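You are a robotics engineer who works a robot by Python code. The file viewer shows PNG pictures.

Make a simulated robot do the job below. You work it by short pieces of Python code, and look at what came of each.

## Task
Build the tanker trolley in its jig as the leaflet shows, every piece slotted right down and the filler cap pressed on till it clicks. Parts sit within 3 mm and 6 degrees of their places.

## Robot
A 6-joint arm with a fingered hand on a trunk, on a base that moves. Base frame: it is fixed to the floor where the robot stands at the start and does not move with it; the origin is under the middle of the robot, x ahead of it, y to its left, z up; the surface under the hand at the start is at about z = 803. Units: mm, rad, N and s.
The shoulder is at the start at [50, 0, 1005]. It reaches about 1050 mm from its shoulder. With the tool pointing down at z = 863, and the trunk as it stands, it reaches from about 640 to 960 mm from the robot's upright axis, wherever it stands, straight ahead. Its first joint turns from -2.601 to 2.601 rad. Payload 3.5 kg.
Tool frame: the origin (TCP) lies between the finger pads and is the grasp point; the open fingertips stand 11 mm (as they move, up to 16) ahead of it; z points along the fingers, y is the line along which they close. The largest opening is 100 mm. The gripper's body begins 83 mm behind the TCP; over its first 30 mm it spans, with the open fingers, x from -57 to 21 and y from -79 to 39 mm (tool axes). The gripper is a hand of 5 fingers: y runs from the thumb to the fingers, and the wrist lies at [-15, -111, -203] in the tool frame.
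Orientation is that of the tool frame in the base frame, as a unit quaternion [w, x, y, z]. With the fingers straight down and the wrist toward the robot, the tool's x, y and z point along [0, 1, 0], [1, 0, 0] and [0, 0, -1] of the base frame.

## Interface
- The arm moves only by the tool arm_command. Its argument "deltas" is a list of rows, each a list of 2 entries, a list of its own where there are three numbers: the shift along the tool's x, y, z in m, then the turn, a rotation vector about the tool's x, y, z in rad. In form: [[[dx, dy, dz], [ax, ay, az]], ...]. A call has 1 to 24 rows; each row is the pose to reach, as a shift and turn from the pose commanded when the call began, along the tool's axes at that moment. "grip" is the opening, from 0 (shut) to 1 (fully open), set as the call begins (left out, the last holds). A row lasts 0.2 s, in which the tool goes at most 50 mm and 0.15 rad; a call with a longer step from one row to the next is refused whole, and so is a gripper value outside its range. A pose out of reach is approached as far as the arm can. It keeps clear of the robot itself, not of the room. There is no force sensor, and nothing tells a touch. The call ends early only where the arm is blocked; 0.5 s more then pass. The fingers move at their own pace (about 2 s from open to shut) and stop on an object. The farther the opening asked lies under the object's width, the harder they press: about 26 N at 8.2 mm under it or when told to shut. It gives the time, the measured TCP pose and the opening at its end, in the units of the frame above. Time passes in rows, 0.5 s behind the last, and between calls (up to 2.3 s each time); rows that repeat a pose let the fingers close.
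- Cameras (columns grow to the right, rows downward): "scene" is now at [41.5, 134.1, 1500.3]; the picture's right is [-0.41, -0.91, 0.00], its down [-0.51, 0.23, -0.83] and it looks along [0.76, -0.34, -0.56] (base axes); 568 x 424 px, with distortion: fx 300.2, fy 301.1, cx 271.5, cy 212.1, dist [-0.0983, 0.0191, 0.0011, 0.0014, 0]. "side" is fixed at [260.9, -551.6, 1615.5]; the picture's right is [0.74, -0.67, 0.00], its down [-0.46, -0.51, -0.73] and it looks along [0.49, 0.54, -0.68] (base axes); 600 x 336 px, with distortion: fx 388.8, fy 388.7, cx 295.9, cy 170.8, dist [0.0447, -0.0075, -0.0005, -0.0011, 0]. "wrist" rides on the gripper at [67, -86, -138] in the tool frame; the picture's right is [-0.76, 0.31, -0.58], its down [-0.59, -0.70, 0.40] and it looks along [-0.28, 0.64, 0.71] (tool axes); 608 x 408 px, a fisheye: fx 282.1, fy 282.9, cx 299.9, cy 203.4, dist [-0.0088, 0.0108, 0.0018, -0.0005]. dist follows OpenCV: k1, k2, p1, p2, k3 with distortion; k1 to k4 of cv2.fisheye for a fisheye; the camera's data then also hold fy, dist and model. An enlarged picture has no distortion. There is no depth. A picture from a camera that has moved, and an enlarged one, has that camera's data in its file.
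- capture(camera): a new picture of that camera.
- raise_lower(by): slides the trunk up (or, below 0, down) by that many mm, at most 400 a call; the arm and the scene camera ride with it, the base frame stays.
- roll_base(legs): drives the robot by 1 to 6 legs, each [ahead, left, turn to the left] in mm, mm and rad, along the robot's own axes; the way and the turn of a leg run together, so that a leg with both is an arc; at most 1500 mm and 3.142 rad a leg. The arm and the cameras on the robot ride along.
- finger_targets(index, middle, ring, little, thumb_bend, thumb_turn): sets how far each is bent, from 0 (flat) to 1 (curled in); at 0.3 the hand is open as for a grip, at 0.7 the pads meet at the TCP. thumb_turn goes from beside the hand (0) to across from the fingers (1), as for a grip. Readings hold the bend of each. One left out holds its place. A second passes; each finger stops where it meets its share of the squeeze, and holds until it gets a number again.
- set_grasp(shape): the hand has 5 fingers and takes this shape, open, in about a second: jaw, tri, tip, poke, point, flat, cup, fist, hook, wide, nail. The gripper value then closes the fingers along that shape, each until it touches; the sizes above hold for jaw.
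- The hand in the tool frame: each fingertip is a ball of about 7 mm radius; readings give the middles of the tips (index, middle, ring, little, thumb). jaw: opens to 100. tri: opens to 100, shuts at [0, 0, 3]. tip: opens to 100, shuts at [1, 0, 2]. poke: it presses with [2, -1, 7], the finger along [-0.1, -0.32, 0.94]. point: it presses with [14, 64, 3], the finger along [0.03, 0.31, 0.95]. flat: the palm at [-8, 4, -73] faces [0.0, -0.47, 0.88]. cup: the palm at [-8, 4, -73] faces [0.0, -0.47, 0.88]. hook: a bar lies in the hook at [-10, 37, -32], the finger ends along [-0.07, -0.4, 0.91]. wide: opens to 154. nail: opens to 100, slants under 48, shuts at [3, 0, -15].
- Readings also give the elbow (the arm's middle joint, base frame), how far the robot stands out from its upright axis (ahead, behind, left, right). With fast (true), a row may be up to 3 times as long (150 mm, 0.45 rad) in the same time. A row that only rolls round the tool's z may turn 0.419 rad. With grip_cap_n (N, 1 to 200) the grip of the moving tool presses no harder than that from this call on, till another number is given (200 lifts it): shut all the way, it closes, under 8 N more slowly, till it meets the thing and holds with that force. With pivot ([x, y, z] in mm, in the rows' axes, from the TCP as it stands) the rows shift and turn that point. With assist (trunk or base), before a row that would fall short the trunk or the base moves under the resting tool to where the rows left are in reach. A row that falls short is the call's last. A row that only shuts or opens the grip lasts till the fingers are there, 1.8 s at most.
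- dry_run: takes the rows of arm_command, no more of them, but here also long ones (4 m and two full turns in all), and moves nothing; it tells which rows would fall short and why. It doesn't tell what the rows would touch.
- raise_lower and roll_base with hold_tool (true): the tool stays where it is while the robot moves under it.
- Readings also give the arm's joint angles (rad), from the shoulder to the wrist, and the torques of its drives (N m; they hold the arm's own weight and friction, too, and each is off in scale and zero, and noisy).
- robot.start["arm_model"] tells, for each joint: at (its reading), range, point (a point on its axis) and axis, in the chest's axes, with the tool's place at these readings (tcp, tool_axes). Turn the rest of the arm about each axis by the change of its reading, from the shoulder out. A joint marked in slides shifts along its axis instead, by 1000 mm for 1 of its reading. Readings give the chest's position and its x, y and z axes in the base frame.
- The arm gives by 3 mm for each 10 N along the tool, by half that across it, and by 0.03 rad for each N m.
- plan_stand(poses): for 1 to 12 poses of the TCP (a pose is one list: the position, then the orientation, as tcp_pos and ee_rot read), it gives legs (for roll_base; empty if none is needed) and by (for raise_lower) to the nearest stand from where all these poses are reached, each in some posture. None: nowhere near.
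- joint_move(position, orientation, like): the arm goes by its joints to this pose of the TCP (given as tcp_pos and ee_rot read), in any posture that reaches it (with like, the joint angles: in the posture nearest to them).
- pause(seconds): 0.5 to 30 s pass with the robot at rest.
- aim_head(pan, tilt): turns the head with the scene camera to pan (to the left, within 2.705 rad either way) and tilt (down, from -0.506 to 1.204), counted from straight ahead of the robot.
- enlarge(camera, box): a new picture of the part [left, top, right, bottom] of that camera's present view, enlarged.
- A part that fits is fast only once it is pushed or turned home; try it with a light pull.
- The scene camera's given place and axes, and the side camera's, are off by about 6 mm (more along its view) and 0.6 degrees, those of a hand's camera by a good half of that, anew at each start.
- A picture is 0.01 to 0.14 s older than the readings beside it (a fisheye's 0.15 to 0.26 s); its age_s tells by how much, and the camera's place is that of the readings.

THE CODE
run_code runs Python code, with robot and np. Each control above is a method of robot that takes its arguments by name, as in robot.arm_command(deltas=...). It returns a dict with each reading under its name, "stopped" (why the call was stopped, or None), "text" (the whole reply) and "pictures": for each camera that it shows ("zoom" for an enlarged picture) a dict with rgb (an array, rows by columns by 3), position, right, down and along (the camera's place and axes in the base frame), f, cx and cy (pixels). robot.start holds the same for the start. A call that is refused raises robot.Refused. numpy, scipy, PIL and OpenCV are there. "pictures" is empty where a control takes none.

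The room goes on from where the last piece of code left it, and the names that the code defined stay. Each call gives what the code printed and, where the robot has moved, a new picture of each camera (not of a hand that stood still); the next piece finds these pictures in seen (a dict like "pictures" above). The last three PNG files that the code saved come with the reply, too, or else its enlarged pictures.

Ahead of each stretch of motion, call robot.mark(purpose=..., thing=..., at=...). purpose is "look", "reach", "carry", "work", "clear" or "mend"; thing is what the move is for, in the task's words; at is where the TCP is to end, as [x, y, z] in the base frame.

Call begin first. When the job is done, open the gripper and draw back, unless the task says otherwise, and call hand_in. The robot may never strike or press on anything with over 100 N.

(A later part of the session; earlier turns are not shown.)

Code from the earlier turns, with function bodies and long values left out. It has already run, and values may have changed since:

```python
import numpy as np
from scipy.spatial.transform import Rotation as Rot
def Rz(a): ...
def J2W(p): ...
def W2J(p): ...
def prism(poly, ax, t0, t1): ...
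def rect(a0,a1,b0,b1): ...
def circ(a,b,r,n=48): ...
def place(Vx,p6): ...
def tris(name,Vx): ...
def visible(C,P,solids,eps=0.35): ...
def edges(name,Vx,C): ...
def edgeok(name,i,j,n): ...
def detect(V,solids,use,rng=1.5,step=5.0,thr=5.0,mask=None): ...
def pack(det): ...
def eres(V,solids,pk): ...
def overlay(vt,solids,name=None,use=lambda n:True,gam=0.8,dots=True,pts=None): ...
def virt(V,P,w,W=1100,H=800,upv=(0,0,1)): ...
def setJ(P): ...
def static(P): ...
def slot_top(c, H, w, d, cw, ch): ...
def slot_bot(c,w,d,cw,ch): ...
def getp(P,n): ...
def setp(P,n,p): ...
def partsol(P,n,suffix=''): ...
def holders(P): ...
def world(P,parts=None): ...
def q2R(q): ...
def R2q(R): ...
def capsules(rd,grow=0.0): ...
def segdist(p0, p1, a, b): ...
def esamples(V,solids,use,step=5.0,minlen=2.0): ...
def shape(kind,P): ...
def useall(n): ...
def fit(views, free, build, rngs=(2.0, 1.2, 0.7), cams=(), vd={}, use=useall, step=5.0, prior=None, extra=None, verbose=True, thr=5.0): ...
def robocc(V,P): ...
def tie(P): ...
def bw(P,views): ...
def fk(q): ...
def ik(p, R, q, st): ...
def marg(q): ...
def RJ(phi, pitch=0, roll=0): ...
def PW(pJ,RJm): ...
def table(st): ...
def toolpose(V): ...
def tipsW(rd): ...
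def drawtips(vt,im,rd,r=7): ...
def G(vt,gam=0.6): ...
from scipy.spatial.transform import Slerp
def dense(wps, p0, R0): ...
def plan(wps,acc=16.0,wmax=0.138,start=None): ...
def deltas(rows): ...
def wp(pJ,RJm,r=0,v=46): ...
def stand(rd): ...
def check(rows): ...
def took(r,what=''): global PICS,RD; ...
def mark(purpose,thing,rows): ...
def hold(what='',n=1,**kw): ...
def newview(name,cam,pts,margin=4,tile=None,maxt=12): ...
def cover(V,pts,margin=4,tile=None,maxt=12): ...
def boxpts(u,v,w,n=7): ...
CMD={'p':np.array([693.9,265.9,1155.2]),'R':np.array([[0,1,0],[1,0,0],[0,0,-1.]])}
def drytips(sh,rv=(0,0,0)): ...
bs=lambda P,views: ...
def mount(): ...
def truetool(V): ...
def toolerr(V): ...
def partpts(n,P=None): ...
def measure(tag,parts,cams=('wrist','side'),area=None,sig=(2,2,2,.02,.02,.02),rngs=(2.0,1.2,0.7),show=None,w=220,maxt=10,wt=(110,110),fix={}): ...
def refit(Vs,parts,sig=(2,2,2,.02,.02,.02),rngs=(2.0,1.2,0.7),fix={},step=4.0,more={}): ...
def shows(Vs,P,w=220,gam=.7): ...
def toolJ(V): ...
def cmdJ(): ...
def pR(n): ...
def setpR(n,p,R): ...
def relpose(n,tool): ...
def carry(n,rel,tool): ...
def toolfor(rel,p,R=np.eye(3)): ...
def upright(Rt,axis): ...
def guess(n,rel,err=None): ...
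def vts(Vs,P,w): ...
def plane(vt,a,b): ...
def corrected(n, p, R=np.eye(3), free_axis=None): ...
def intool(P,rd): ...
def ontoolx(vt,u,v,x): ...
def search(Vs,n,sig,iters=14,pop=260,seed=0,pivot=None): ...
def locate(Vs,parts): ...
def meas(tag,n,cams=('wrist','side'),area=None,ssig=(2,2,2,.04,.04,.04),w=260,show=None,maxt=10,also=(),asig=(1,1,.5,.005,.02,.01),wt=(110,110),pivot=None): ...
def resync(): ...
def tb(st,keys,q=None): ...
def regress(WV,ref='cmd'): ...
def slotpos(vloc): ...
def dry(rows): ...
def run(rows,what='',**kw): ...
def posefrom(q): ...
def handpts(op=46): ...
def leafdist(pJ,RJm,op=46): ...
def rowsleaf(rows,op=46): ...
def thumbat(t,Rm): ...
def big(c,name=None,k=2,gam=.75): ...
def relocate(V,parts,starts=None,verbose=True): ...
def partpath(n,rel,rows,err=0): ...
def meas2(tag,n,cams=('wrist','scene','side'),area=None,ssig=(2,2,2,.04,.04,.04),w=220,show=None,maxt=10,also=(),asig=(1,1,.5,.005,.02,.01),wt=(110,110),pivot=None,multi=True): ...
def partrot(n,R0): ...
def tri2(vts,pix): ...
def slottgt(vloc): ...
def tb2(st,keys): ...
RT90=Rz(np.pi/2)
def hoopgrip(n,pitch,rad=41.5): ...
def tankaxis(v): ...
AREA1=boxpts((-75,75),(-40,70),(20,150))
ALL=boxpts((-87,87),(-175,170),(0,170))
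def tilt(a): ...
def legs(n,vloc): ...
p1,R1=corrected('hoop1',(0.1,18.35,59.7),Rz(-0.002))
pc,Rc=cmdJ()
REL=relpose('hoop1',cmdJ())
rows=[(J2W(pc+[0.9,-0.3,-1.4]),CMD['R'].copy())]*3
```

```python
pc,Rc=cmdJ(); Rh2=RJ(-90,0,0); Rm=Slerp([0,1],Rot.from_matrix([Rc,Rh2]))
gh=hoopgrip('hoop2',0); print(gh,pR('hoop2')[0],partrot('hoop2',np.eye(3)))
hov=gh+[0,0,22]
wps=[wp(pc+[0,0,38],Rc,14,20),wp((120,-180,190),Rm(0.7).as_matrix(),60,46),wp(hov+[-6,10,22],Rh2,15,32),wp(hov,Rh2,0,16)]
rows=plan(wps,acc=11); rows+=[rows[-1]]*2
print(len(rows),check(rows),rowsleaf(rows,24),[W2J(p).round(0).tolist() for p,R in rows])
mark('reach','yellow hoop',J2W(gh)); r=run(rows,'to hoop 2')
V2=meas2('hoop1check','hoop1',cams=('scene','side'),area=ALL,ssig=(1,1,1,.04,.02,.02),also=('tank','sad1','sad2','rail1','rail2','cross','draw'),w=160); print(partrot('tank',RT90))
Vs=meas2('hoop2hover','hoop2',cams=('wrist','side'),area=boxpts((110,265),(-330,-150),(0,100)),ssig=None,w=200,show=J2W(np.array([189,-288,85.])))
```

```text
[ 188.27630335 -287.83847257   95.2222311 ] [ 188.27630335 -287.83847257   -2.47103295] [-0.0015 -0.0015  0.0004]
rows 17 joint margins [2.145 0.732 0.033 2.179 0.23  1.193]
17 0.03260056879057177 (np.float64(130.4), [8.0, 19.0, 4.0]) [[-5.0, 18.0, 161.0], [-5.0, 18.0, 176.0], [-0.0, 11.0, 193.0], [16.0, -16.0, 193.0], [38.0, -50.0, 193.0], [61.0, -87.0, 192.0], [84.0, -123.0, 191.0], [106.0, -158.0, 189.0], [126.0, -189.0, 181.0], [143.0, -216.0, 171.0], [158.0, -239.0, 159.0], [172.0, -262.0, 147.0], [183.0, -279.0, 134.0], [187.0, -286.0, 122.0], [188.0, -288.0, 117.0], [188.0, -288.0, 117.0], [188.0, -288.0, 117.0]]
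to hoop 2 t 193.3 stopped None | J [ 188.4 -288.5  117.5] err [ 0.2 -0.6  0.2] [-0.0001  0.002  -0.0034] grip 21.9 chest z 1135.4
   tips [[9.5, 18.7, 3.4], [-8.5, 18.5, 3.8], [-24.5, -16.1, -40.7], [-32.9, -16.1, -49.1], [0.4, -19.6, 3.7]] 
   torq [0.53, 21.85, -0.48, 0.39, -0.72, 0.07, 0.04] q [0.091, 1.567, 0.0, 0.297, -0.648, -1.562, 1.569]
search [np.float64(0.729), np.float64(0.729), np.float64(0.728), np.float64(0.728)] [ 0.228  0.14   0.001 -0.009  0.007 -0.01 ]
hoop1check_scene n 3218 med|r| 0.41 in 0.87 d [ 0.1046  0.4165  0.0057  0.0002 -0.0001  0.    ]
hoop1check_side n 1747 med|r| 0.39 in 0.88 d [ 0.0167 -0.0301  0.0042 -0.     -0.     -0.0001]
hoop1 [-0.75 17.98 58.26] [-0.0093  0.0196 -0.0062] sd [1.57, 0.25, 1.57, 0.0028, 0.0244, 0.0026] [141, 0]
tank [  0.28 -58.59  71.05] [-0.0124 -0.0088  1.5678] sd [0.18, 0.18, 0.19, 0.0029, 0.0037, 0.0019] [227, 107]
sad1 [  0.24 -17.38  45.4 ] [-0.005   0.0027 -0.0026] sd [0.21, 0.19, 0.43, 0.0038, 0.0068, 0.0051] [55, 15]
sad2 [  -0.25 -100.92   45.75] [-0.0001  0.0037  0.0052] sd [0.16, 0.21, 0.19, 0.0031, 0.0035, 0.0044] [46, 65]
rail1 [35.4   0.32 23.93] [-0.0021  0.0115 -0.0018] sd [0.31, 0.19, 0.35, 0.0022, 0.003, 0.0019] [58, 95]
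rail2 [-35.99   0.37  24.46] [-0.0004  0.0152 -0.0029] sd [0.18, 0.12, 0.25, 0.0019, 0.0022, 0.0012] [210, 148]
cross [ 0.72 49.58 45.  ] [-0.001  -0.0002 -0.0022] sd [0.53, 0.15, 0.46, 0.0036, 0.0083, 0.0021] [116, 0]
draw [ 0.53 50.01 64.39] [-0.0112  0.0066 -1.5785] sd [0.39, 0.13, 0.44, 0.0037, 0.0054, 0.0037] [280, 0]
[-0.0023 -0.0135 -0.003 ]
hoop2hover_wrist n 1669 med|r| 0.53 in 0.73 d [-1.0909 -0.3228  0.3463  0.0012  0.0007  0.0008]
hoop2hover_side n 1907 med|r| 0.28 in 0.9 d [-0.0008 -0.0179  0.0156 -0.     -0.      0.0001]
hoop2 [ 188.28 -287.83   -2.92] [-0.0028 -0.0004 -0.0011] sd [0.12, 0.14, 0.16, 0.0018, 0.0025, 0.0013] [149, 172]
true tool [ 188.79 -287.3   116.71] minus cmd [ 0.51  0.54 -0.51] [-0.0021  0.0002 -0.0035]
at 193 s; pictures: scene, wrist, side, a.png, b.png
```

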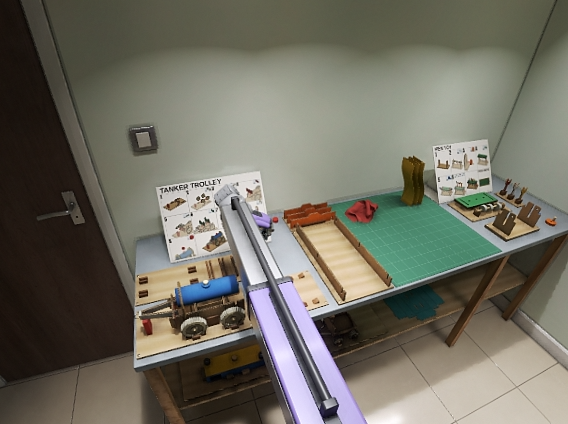

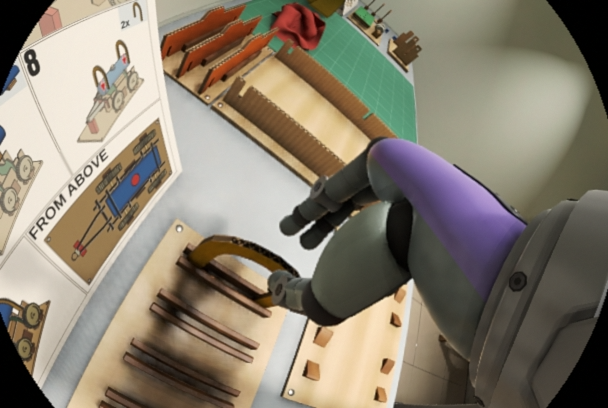

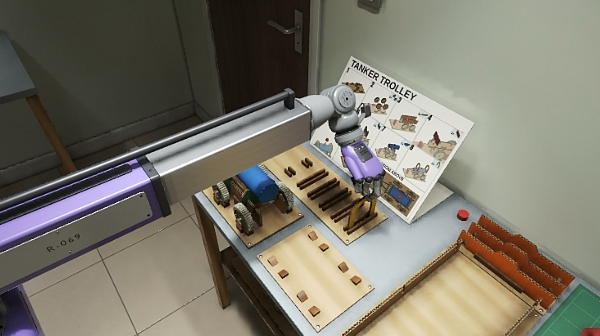

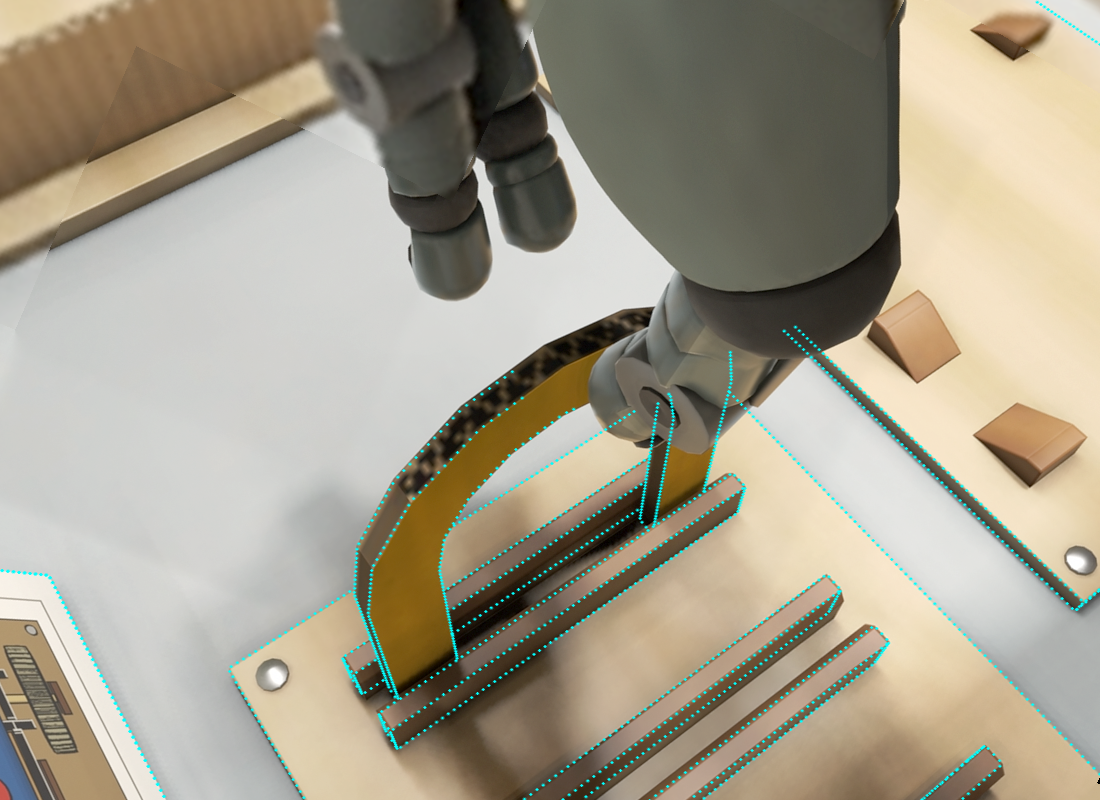

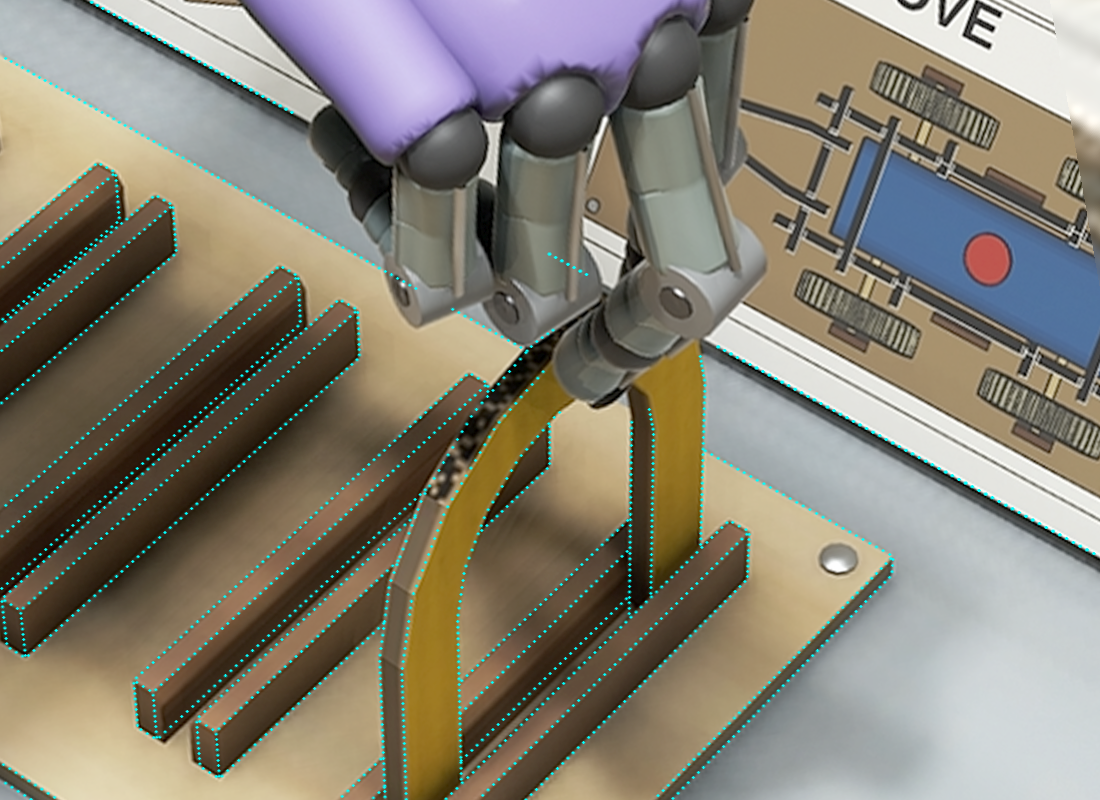

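```python
g=np.array([187.8,-288.6,95.0])
rows=plan([wp(g,Rh2,0,10)],acc=7)
r=run(rows,'down to hoop 2')
r=hold('close',1,grip=0.0,grip_cap_n=12)
Vs=meas2('hoop2grip','hoop2',cams=('wrist','side'),area=boxpts((110,265),(-330,-150),(0,100)),ssig=(1,2,1,.04,.02,.04),w=200,show=J2W(np.array([189,-288,65.])),multi=False)
```

```text
down to hoop 2 t 195.2 stopped None | J [ 188.4 -288.8   94.7] err [ 0.6 -0.2 -0.3] [-0.0001  0.002  -0.0034] grip 21.9 chest z 1135.4
   tips [[9.5, 18.7, 3.4], [-8.5, 18.5, 3.8], [-24.5, -16.1, -40.7], [-32.9, -16.1, -49.1], [0.4, -19.6, 3.7]] 
   torq [0.21, 21.66, -0.53, -0.46, -0.7, 0.06, 0.04] q [0.091, 1.538, 0.0, 0.297, -0.648, -1.539, 1.587]
close t 196.5 stopped None | J [ 188.5 -288.9   94.5] err [ 0.7 -0.3 -0.5] [-0.0001  0.002  -0.0034] grip 0.8 chest z 1135.4
   tips [[7.9, 6.0, 1.9], [-8.6, 5.9, 4.2], [-23.8, -17.5, -41.9], [-32.5, -15.9, -49.6], [0.4, -12.0, 3.0]] 
   torq [0.34, 21.89, -0.31, -0.6, -0.67, 0.04, 0.05] q [0.091, 1.538, 0.0, 0.297, -0.648, -1.539, 1.587]
search [np.float64(0.738), np.float64(0.738), np.float64(0.738), np.float64(0.737)] [-0.258  2.166  0.097 -0.049  0.005 -0.009]
hoop2grip_wrist n 1660 med|r| 0.46 in 0.75 d [ 0.8206 -0.1447 -1.3564 -0.0028 -0.0013  0.0005]
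hoop2grip_side n 1820 med|r| 0.29 in 0.9 d [ 0.0028 -0.0174  0.015  -0.     -0.      0.0001]
hoop2 [ 188.19 -288.2    -3.01] [-0.0447  0.0002 -0.007 ] sd [0.12, 0.14, 0.21, 0.002, 0.0026, 0.0014] [147, 148]
true tool [ 187.56 -287.57   94.59] minus cmd [-0.24  1.03 -0.41] [-0.0024  0.     -0.0031]
at 197 s; pictures: scene, wrist, side, a.png, b.png
```

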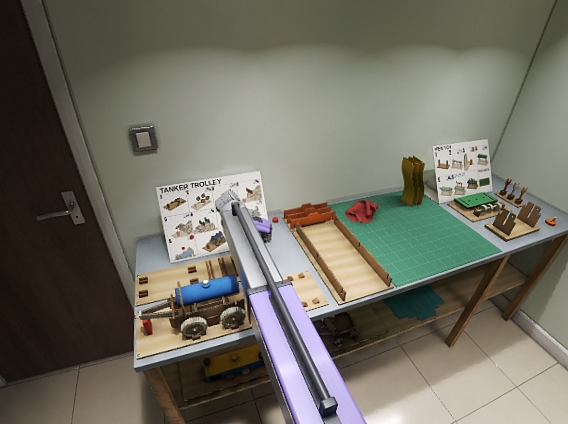

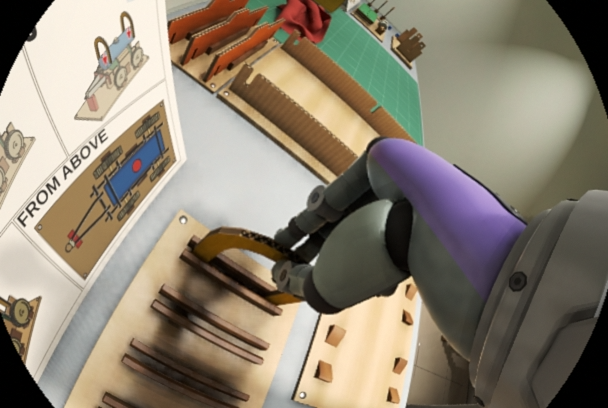

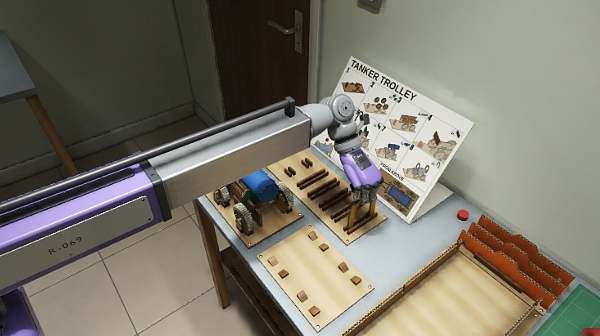

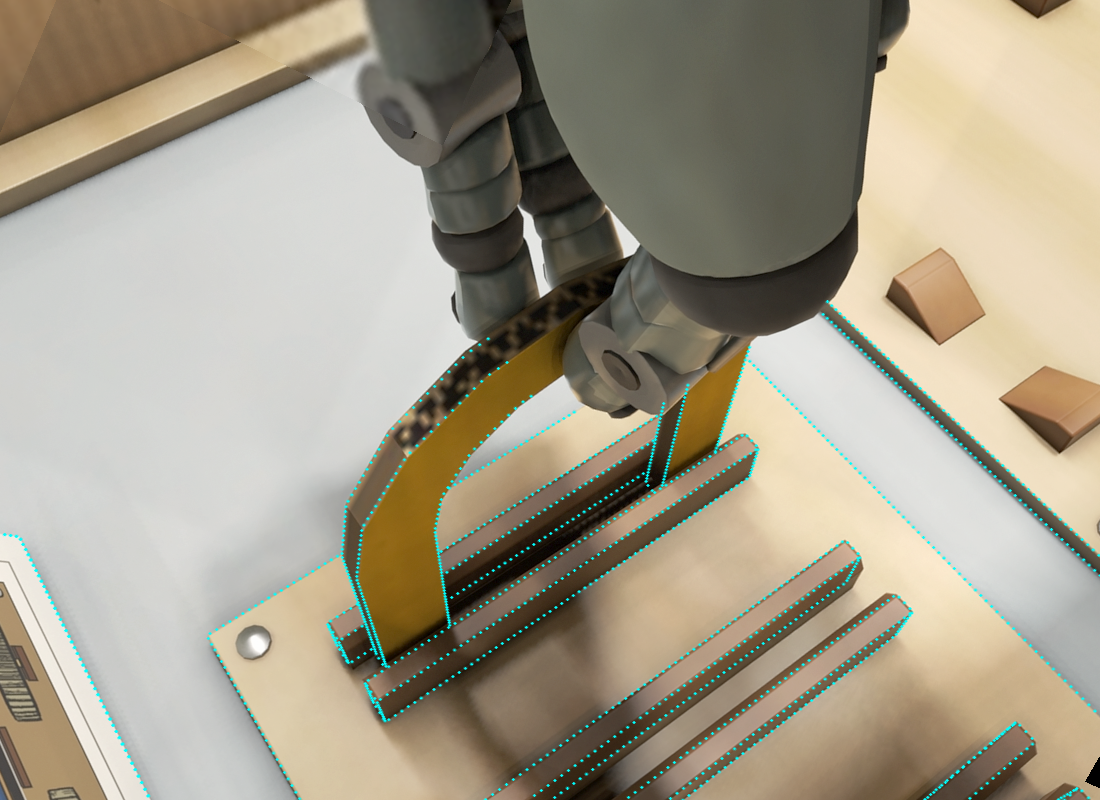

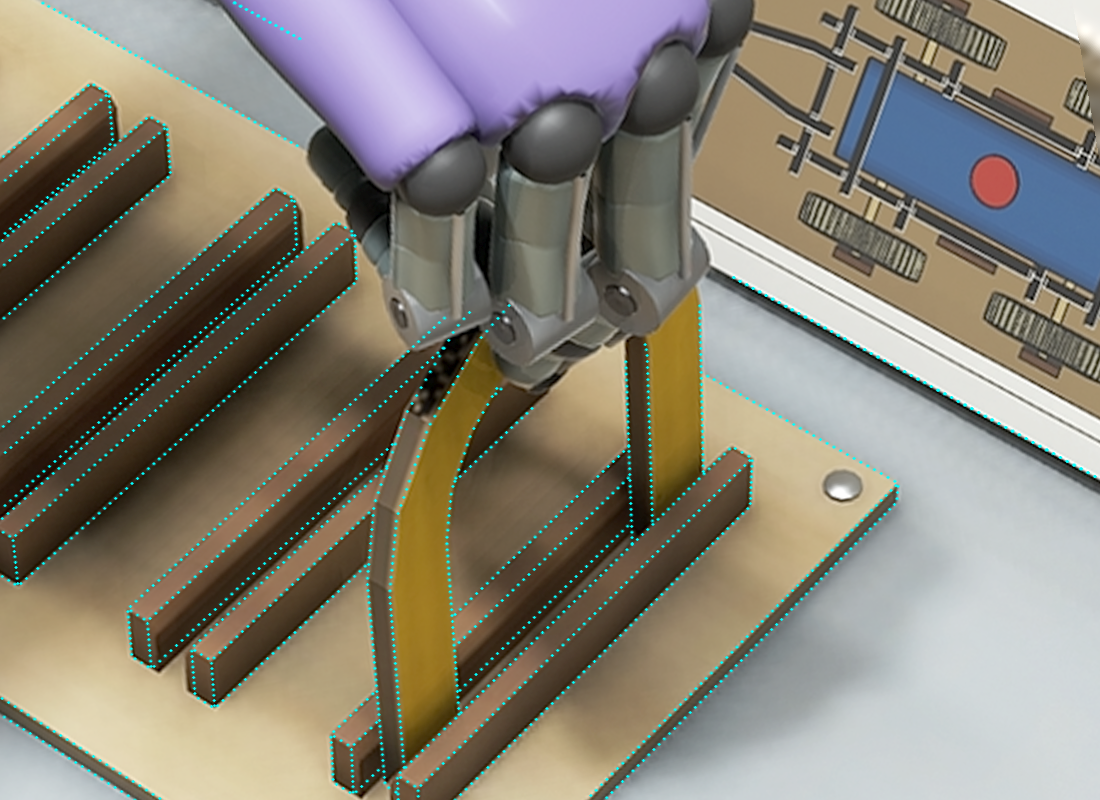

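```python
pc,Rc=cmdJ(); setpR('hoop2',np.array([188.2,-288.5,-2.5]),Rot.from_rotvec([-0.025,0,-0.007]).as_matrix()); REL=relpose('hoop2',(pc+[0,0.9,-0.4],Rc))
c,Rt0,s=slottgt(-136.9); print(s.round(2),tankaxis(-137))
tgt=np.array([0,-136.5,151.0]); Rt=REL[1].T; pt=tgt-Rt@REL[0]; print(pt,Rt.round(3))
Rm=Slerp([0,1],Rot.from_matrix([Rc,Rt]))
wps=[wp(pc+[0,0,26],Rc,10,16),wp((160,-250,238),Rm(0.5).as_matrix(),50,42),wp(pt+[60,-35,9],Rt,25,40),wp(pt,Rt,0,25)]
rows=plan(wps,acc=10); rows=[(CMD['p'].copy(),CMD['R'].copy())]*2+rows+[rows[-1]]*2
print(len(rows),check(rows),dry(rows)); partpath('hoop2',REL,rows)
mark('carry','yellow hoop',J2W(pt-[0,0,92.5])); r=run(rows,'carry hoop 2')
carry('hoop2',REL,cmdJ())
AREA2=boxpts((-75,75),(-175,-60),(20,150))
Vs=meas2('hoop2hov','hoop2',cams=('wrist','side'),area=AREA2,ssig=(3,5,2,.07,.04,.12),also=('tank','rail1','rail2'),w=260,show=J2W(np.array([0,-137,165.])))
```

```text
[[ -35.69 -136.51   70.63]
 [  35.68 -136.48   70.33]] [  -0.53919598 -137.          114.7067168 ]
[  -0.3970938  -138.13029659  248.08962071] [[ 1.     0.007 -0.   ]
 [ 0.007 -1.     0.025]
 [ 0.    -0.025 -1.   ]]
rows 17 joint margins [2.411 0.63  0.033 2.215 0.134 1.369]
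17 0.032601177493710665 every row is in reach
[ 188. -289.   95.] [ 142. -292.   -2.] [ 234. -286.   99.]
[ 188. -289.   95.] [ 142. -292.   -2.] [ 234. -286.   99.]
[ 188. -289.  100.] [ 142. -292.    3.] [ 234. -286.  104.]
[ 188. -289.  114.] [ 142. -292.   17.] [ 234. -285.  118.]
[ 184. -284.  135.] [ 139. -287.   38.] [ 231. -281.  140.]
[ 177. -274.  165.] [ 132. -277.   68.] [ 224. -271.  170.]
[ 168. -261.  202.] [ 122. -264.  105.] [ 214. -258.  207.]
[ 149. -243.  232.] [ 103. -245.  135.] [ 195. -240.  237.]
[ 120. -219.  246.] [  74. -221.  149.] [ 166. -216.  250.]
[  89. -196.  252.] [  43. -197.  154.] [ 135. -193.  256.]
[  60. -174.  255.] [  14. -175.  158.] [ 106. -171.  260.]
[  36. -160.  254.] [  -9. -160.  156.] [  82. -157.  258.]
[  16. -148.  251.] [ -29. -149.  154.] [  63. -145.  255.]
[   4. -141.  249.] [ -42. -142.  152.] [  50. -138.  253.]
[  -0. -138.  248.] [ -46. -139.  151.] [  46. -135.  252.]
[  -0. -138.  248.] [ -46. -139.  151.] [  46. -135.  252.]
[  -0. -138.  248.] [ -46. -139.  151.] [  46. -135.  252.]
carry hoop 2 t 200.1 stopped None | J [  -0.2 -137.3  247.9] err [ 0.2  0.8 -0.2] [-0.0009 -0.001  -0.0004] grip 0.0 chest z 1135.5
   tips [[7.9, 6.0, 1.9], [-9.5, 4.7, 3.3], [-23.1, -18.5, -55.3], [-32.0, -16.6, -62.9], [-0.1, -9.3, 3.4]] 
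   torq [0.58, 17.32, -0.58, 5.99, -0.59, -0.1, 0.05] q [-0.148, 1.784, 0.0, 0.138, -0.635, -1.871, 1.625]
search [np.float64(0.828), np.float64(0.828), np.float64(0.827), np.float64(0.827)] [ 0.529  1.984 -1.226  0.001  0.005 -0.024]
hoop2hov_wrist n 1745 med|r| 0.58 in 0.74 d [-2.8287 -1.1659  1.6107 -0.0014 -0.0016  0.0005]
hoop2hov_side n 2494 med|r| 0.57 in 0.83 d [ 0.0625 -0.0282  0.007  -0.     -0.      0.0001]
hoop2 [   0.62 -134.19  149.27] [ 0.0036  0.003  -0.026 ] sd [0.09, 0.1, 0.12, 0.0014, 0.0019, 0.0012] [167, 203]
tank [  0.66 -58.53  70.54] [-0.0139 -0.0102  1.568 ] sd [0.07, 0.11, 0.09, 0.0015, 0.0015, 0.0005] [246, 188]
rail1 [36.31  0.68 23.75] [-0.0011  0.0012 -0.0041] sd [0.08, 0.12, 0.32, 0.0025, 0.0014, 0.0005] [187, 95]
rail2 [-36.08   0.29  24.52] [-0.0002  0.0138 -0.0018] sd [0.23, 0.49, 0.44, 0.0021, 0.0025, 0.001] [0, 171]
true tool [   0.42 -137.83  246.51] minus cmd [ 0.81  0.3  -1.58] [-0.002   0.0008  0.0014]
at 200 s; pictures: scene, wrist, side, a.png, b.png
```

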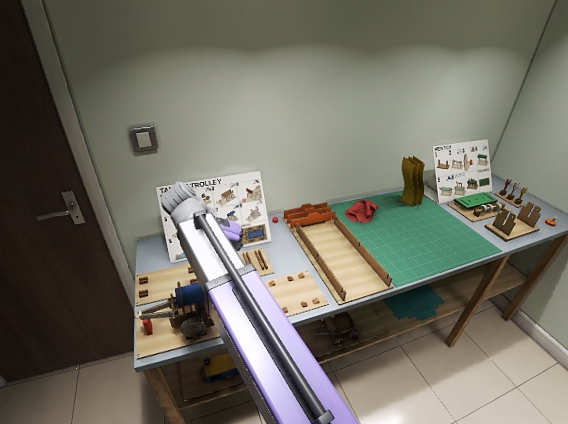

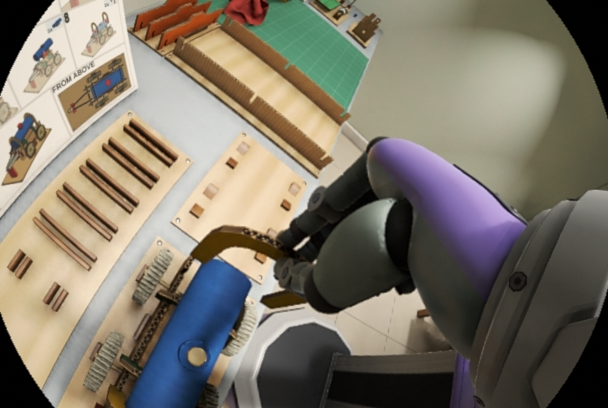

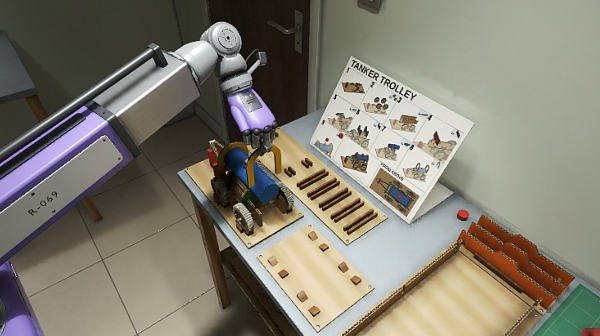

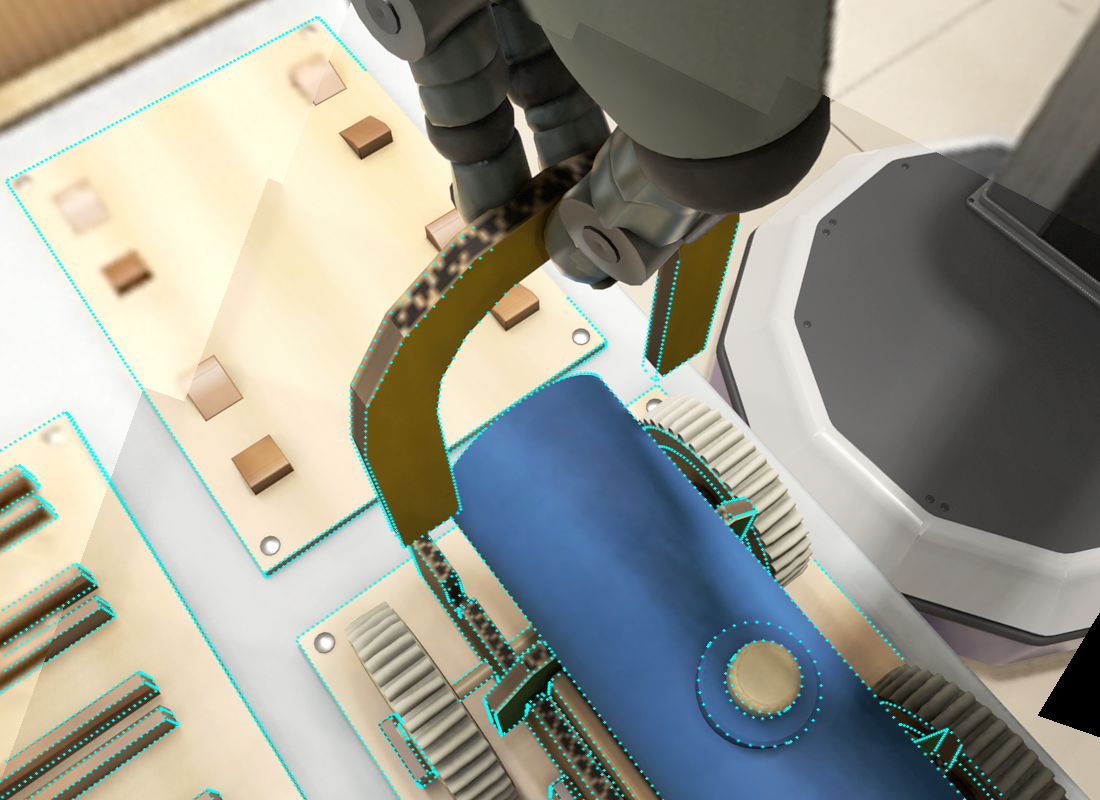

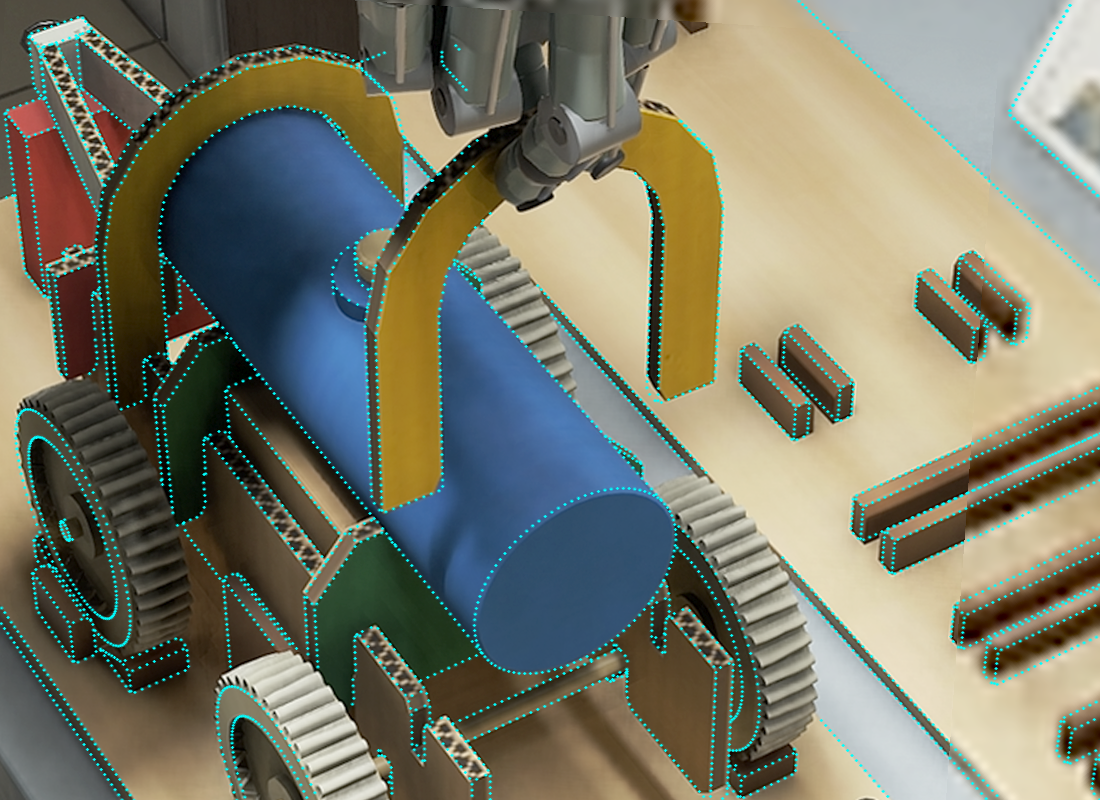

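```python
c,Rt,s=slottgt(-136.9); uc=tankaxis(-137)[0]; print(s.round(2),uc)
p1,R1=corrected('hoop2',(uc,c[1],134),Rt); p2=p1-[0,0,134-79.0]
REL=relpose('hoop2',cmdJ())
rows=plan([wp(p1,R1,4,10),wp(p1-[0,0,24],R1,0,8),wp(p2,R1,0,10)],acc=5); rows+=[rows[-1]]*2
print(len(rows),check(rows)); r=run(rows,'hoop 2 lower')
carry('hoop2',REL,cmdJ())
Vs=meas2('hoop2in','hoop2',cams=('wrist','side'),area=AREA2,ssig=(2,3,2,.04,.03,.06),also=('tank','rail1','rail2'),w=200,show=J2W(np.array([0,-137,110.])),multi=False); legs('hoop2',-136.9)
```

```text
[[ -35.7  -136.61   70.66]
 [  35.8  -136.17   70.02]] -0.22180524976535418
rows 12 joint margins [2.411 0.633 0.124 2.225 0.141 1.326]
12 0.12376541515896561
hoop 2 lower t 202.6 stopped None | J [  -1.3 -140.7  179.9] err [ 0.1 -0.7  2. ] [-0.0011 -0.0026 -0.0005] grip 1.0 chest z 1135.5
   tips [[7.9, 6.0, 1.9], [-11.4, 3.3, 2.4], [-23.1, -18.5, -55.3], [-32.0, -16.6, -62.9], [-0.6, -10.3, 2.5]] 
   torq [0.18, 16.95, -0.61, 2.82, -0.67, -0.12, 0.04] q [-0.148, 1.67, 0.0, 0.12, -0.625, -1.758, 1.67]
search [np.float64(0.781), np.float64(0.78), np.float64(0.78), np.float64(0.78)] [-2.403 -1.022  1.169 -0.02   0.028 -0.075]
hoop2in_wrist n 1431 med|r| 0.43 in 0.78 d [-0.5191 -1.1357  1.6313 -0.0001  0.0016 -0.0001]
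hoop2in_side n 2173 med|r| 0.6 in 0.81 d [ 0.0449 -0.0193 -0.0043 -0.     -0.      0.0002]
hoop2 [  -5.17 -139.     80.44] [-0.0243  0.0368 -0.0595] sd [0.1, 0.1, 0.13, 0.0016, 0.002, 0.0014] [144, 174]
tank [  0.13 -59.08  71.12] [-0.0234 -0.0146  1.545 ] sd [0.07, 0.14, 0.1, 0.0017, 0.0016, 0.0007] [206, 157]
rail1 [36.46  0.62 23.76] [ 0.0023 -0.0121 -0.0107] sd [0.09, 0.12, 0.32, 0.0025, 0.0014, 0.0006] [166, 88]
rail2 [-35.9    0.21  24.6 ] [-0.0011 -0.0007 -0.0083] sd [0.24, 0.49, 0.44, 0.0021, 0.0029, 0.001] [0, 150]
true tool [  -0.92 -140.47  177.28] minus cmd [ 0.49 -0.45 -0.55] [-0.0012 -0.0023 -0.0005]
  leg -1 [ -40.69 -136.86   81.72] dv -0.23
  leg 1 [  30.34 -141.13   79.16] dv -4.76
at 203 s; pictures: scene, wrist, side, a.png, b.png
```

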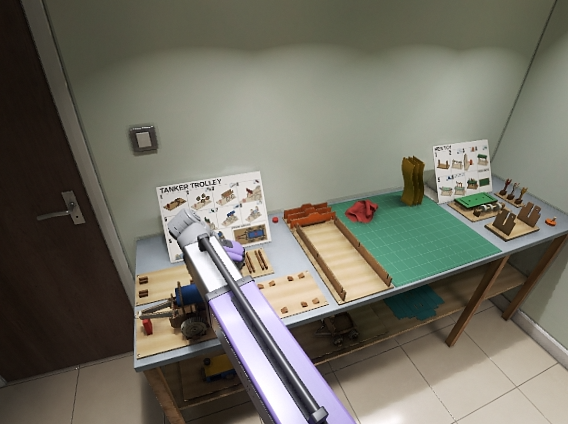

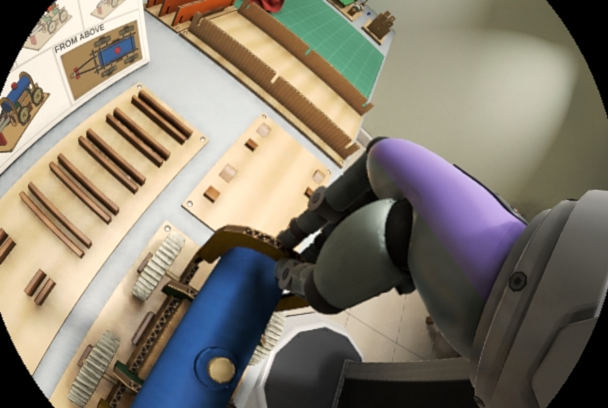

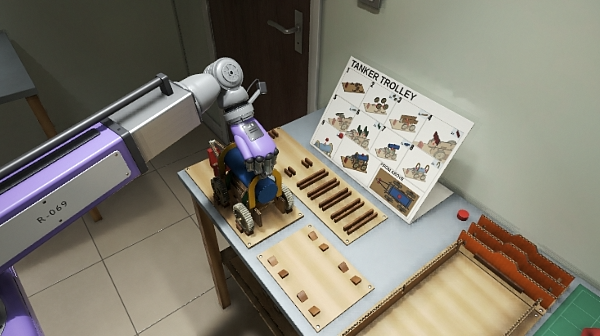

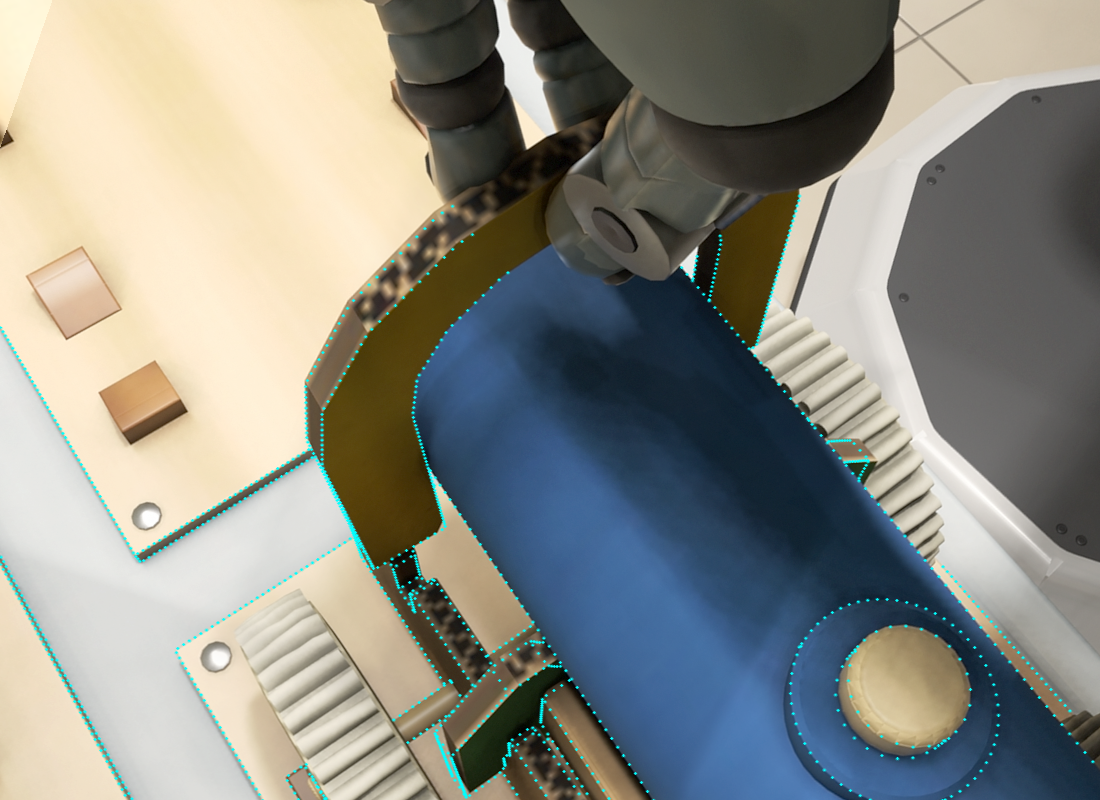

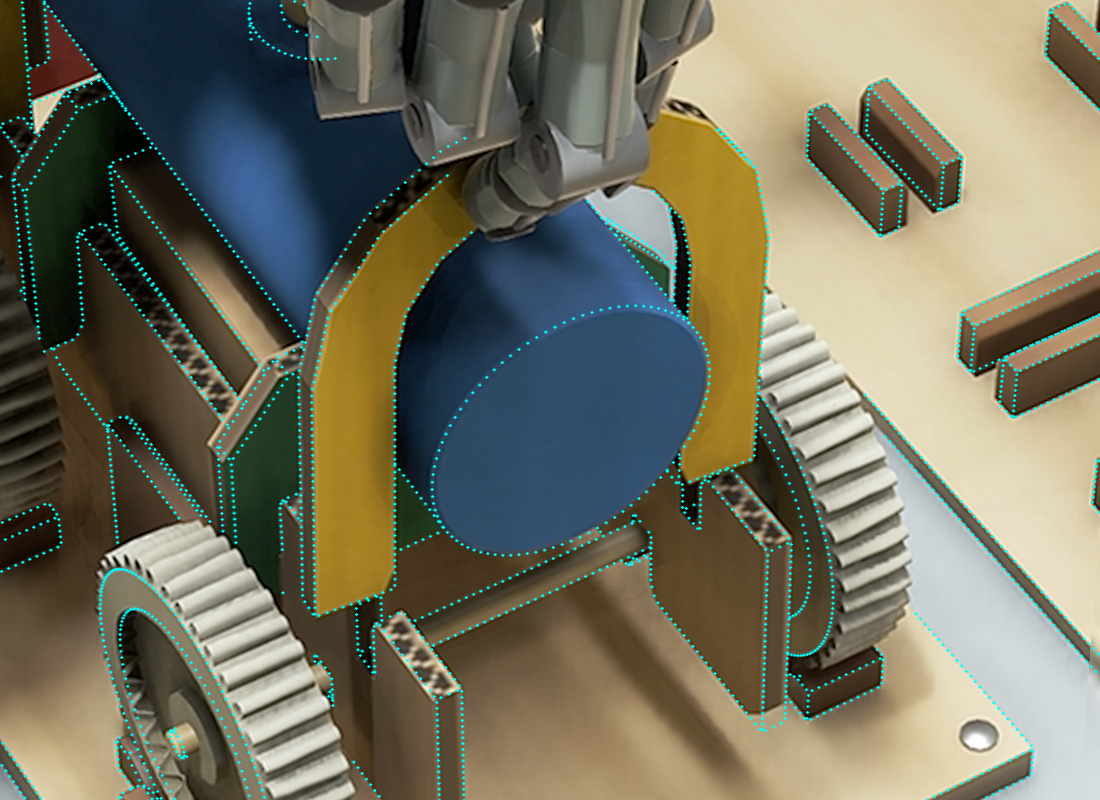

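```python
p1,R1=corrected('hoop2',(-0.1,-136.5,79.0),Rz(0.003)); print(p1-cmdJ()[0])
REL=relpose('hoop2',cmdJ())
rows=plan([wp(p1,R1,0,5)],acc=7); rows+=[rows[-1]]*2
print(len(rows),check(rows)); r=run(rows,'hoop 2 line up')
carry('hoop2',REL,cmdJ()); setpR('tank',np.array([0.4,-58.9,70.7]),RT90)
Vs=meas2('hoop2in2','hoop2',cams=('wrist','side'),area=AREA2,ssig=(2,3,2,.04,.03,.06),also=('tank','rail1','rail2'),w=200,show=J2W(np.array([0,-137,110.])),multi=False); legs('hoop2',-136.9)
```

```text
[ 1.62589966  0.24947764 -1.41801079]
rows 6 joint margins [2.412 0.741 0.11  2.239 0.256 1.33 ]
6 0.11031888009130256
hoop 2 line up t 203.9 stopped None | J [   0.2 -141.8  178.4] err [-0.  -2.   1.9] [-0.0014 -0.0013  0.0026] grip 0.0 chest z 1135.4
   tips [[7.9, 6.0, 1.9], [-9.7, 4.2, 3.8], [-23.1, -18.5, -55.3], [-32.0, -16.6, -62.9], [-0.9, -10.1, 2.9]] 
   torq [0.1, 17.1, -0.45, 3.09, -0.71, -0.01, 0.1] q [-0.141, 1.674, 0.0, 0.106, -0.607, -1.688, 1.634]
search [np.float64(0.8), np.float64(0.8), np.float64(0.8), np.float64(0.8)] [ 1.14   0.425  0.592  0.029 -0.02   0.04 ]
hoop2in2_wrist n 1887 med|r| 0.59 in 0.75 d [-0.7915 -1.0455 -0.1585  0.0022  0.0004  0.0001]
hoop2in2_side n 2218 med|r| 0.65 in 0.8 d [ 0.0143 -0.0129 -0.0295 -0.     -0.      0.0002]
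hoop2 [   2.46 -133.99   79.41] [ 0.0351 -0.0221  0.0404] sd [0.1, 0.11, 0.14, 0.0016, 0.0022, 0.0014] [141, 164]
tank [  1.34 -59.16  71.03] [-0.0163 -0.017   1.5749] sd [0.06, 0.14, 0.09, 0.0016, 0.0016, 0.0006] [207, 173]
rail1 [36.16  0.68 23.98] [ 0.0015 -0.0081 -0.0033] sd [0.08, 0.13, 0.33, 0.0025, 0.0014, 0.0007] [133, 95]
rail2 [-35.41   0.28  24.59] [-0.0007  0.0031 -0.0062] sd [0.24, 0.48, 0.43, 0.0021, 0.0029, 0.0011] [0, 168]
true tool [   0.74 -140.97  176.31] minus cmd [ 0.53 -1.21 -0.11] [ 0.0003 -0.0005  0.0001]
  leg -1 [ -33.11 -135.42   78.59] dv 1.17
  leg 1 [  38.02 -132.57   80.22] dv 3.72
at 204 s; pictures: scene, wrist, side, a.png, b.png
```

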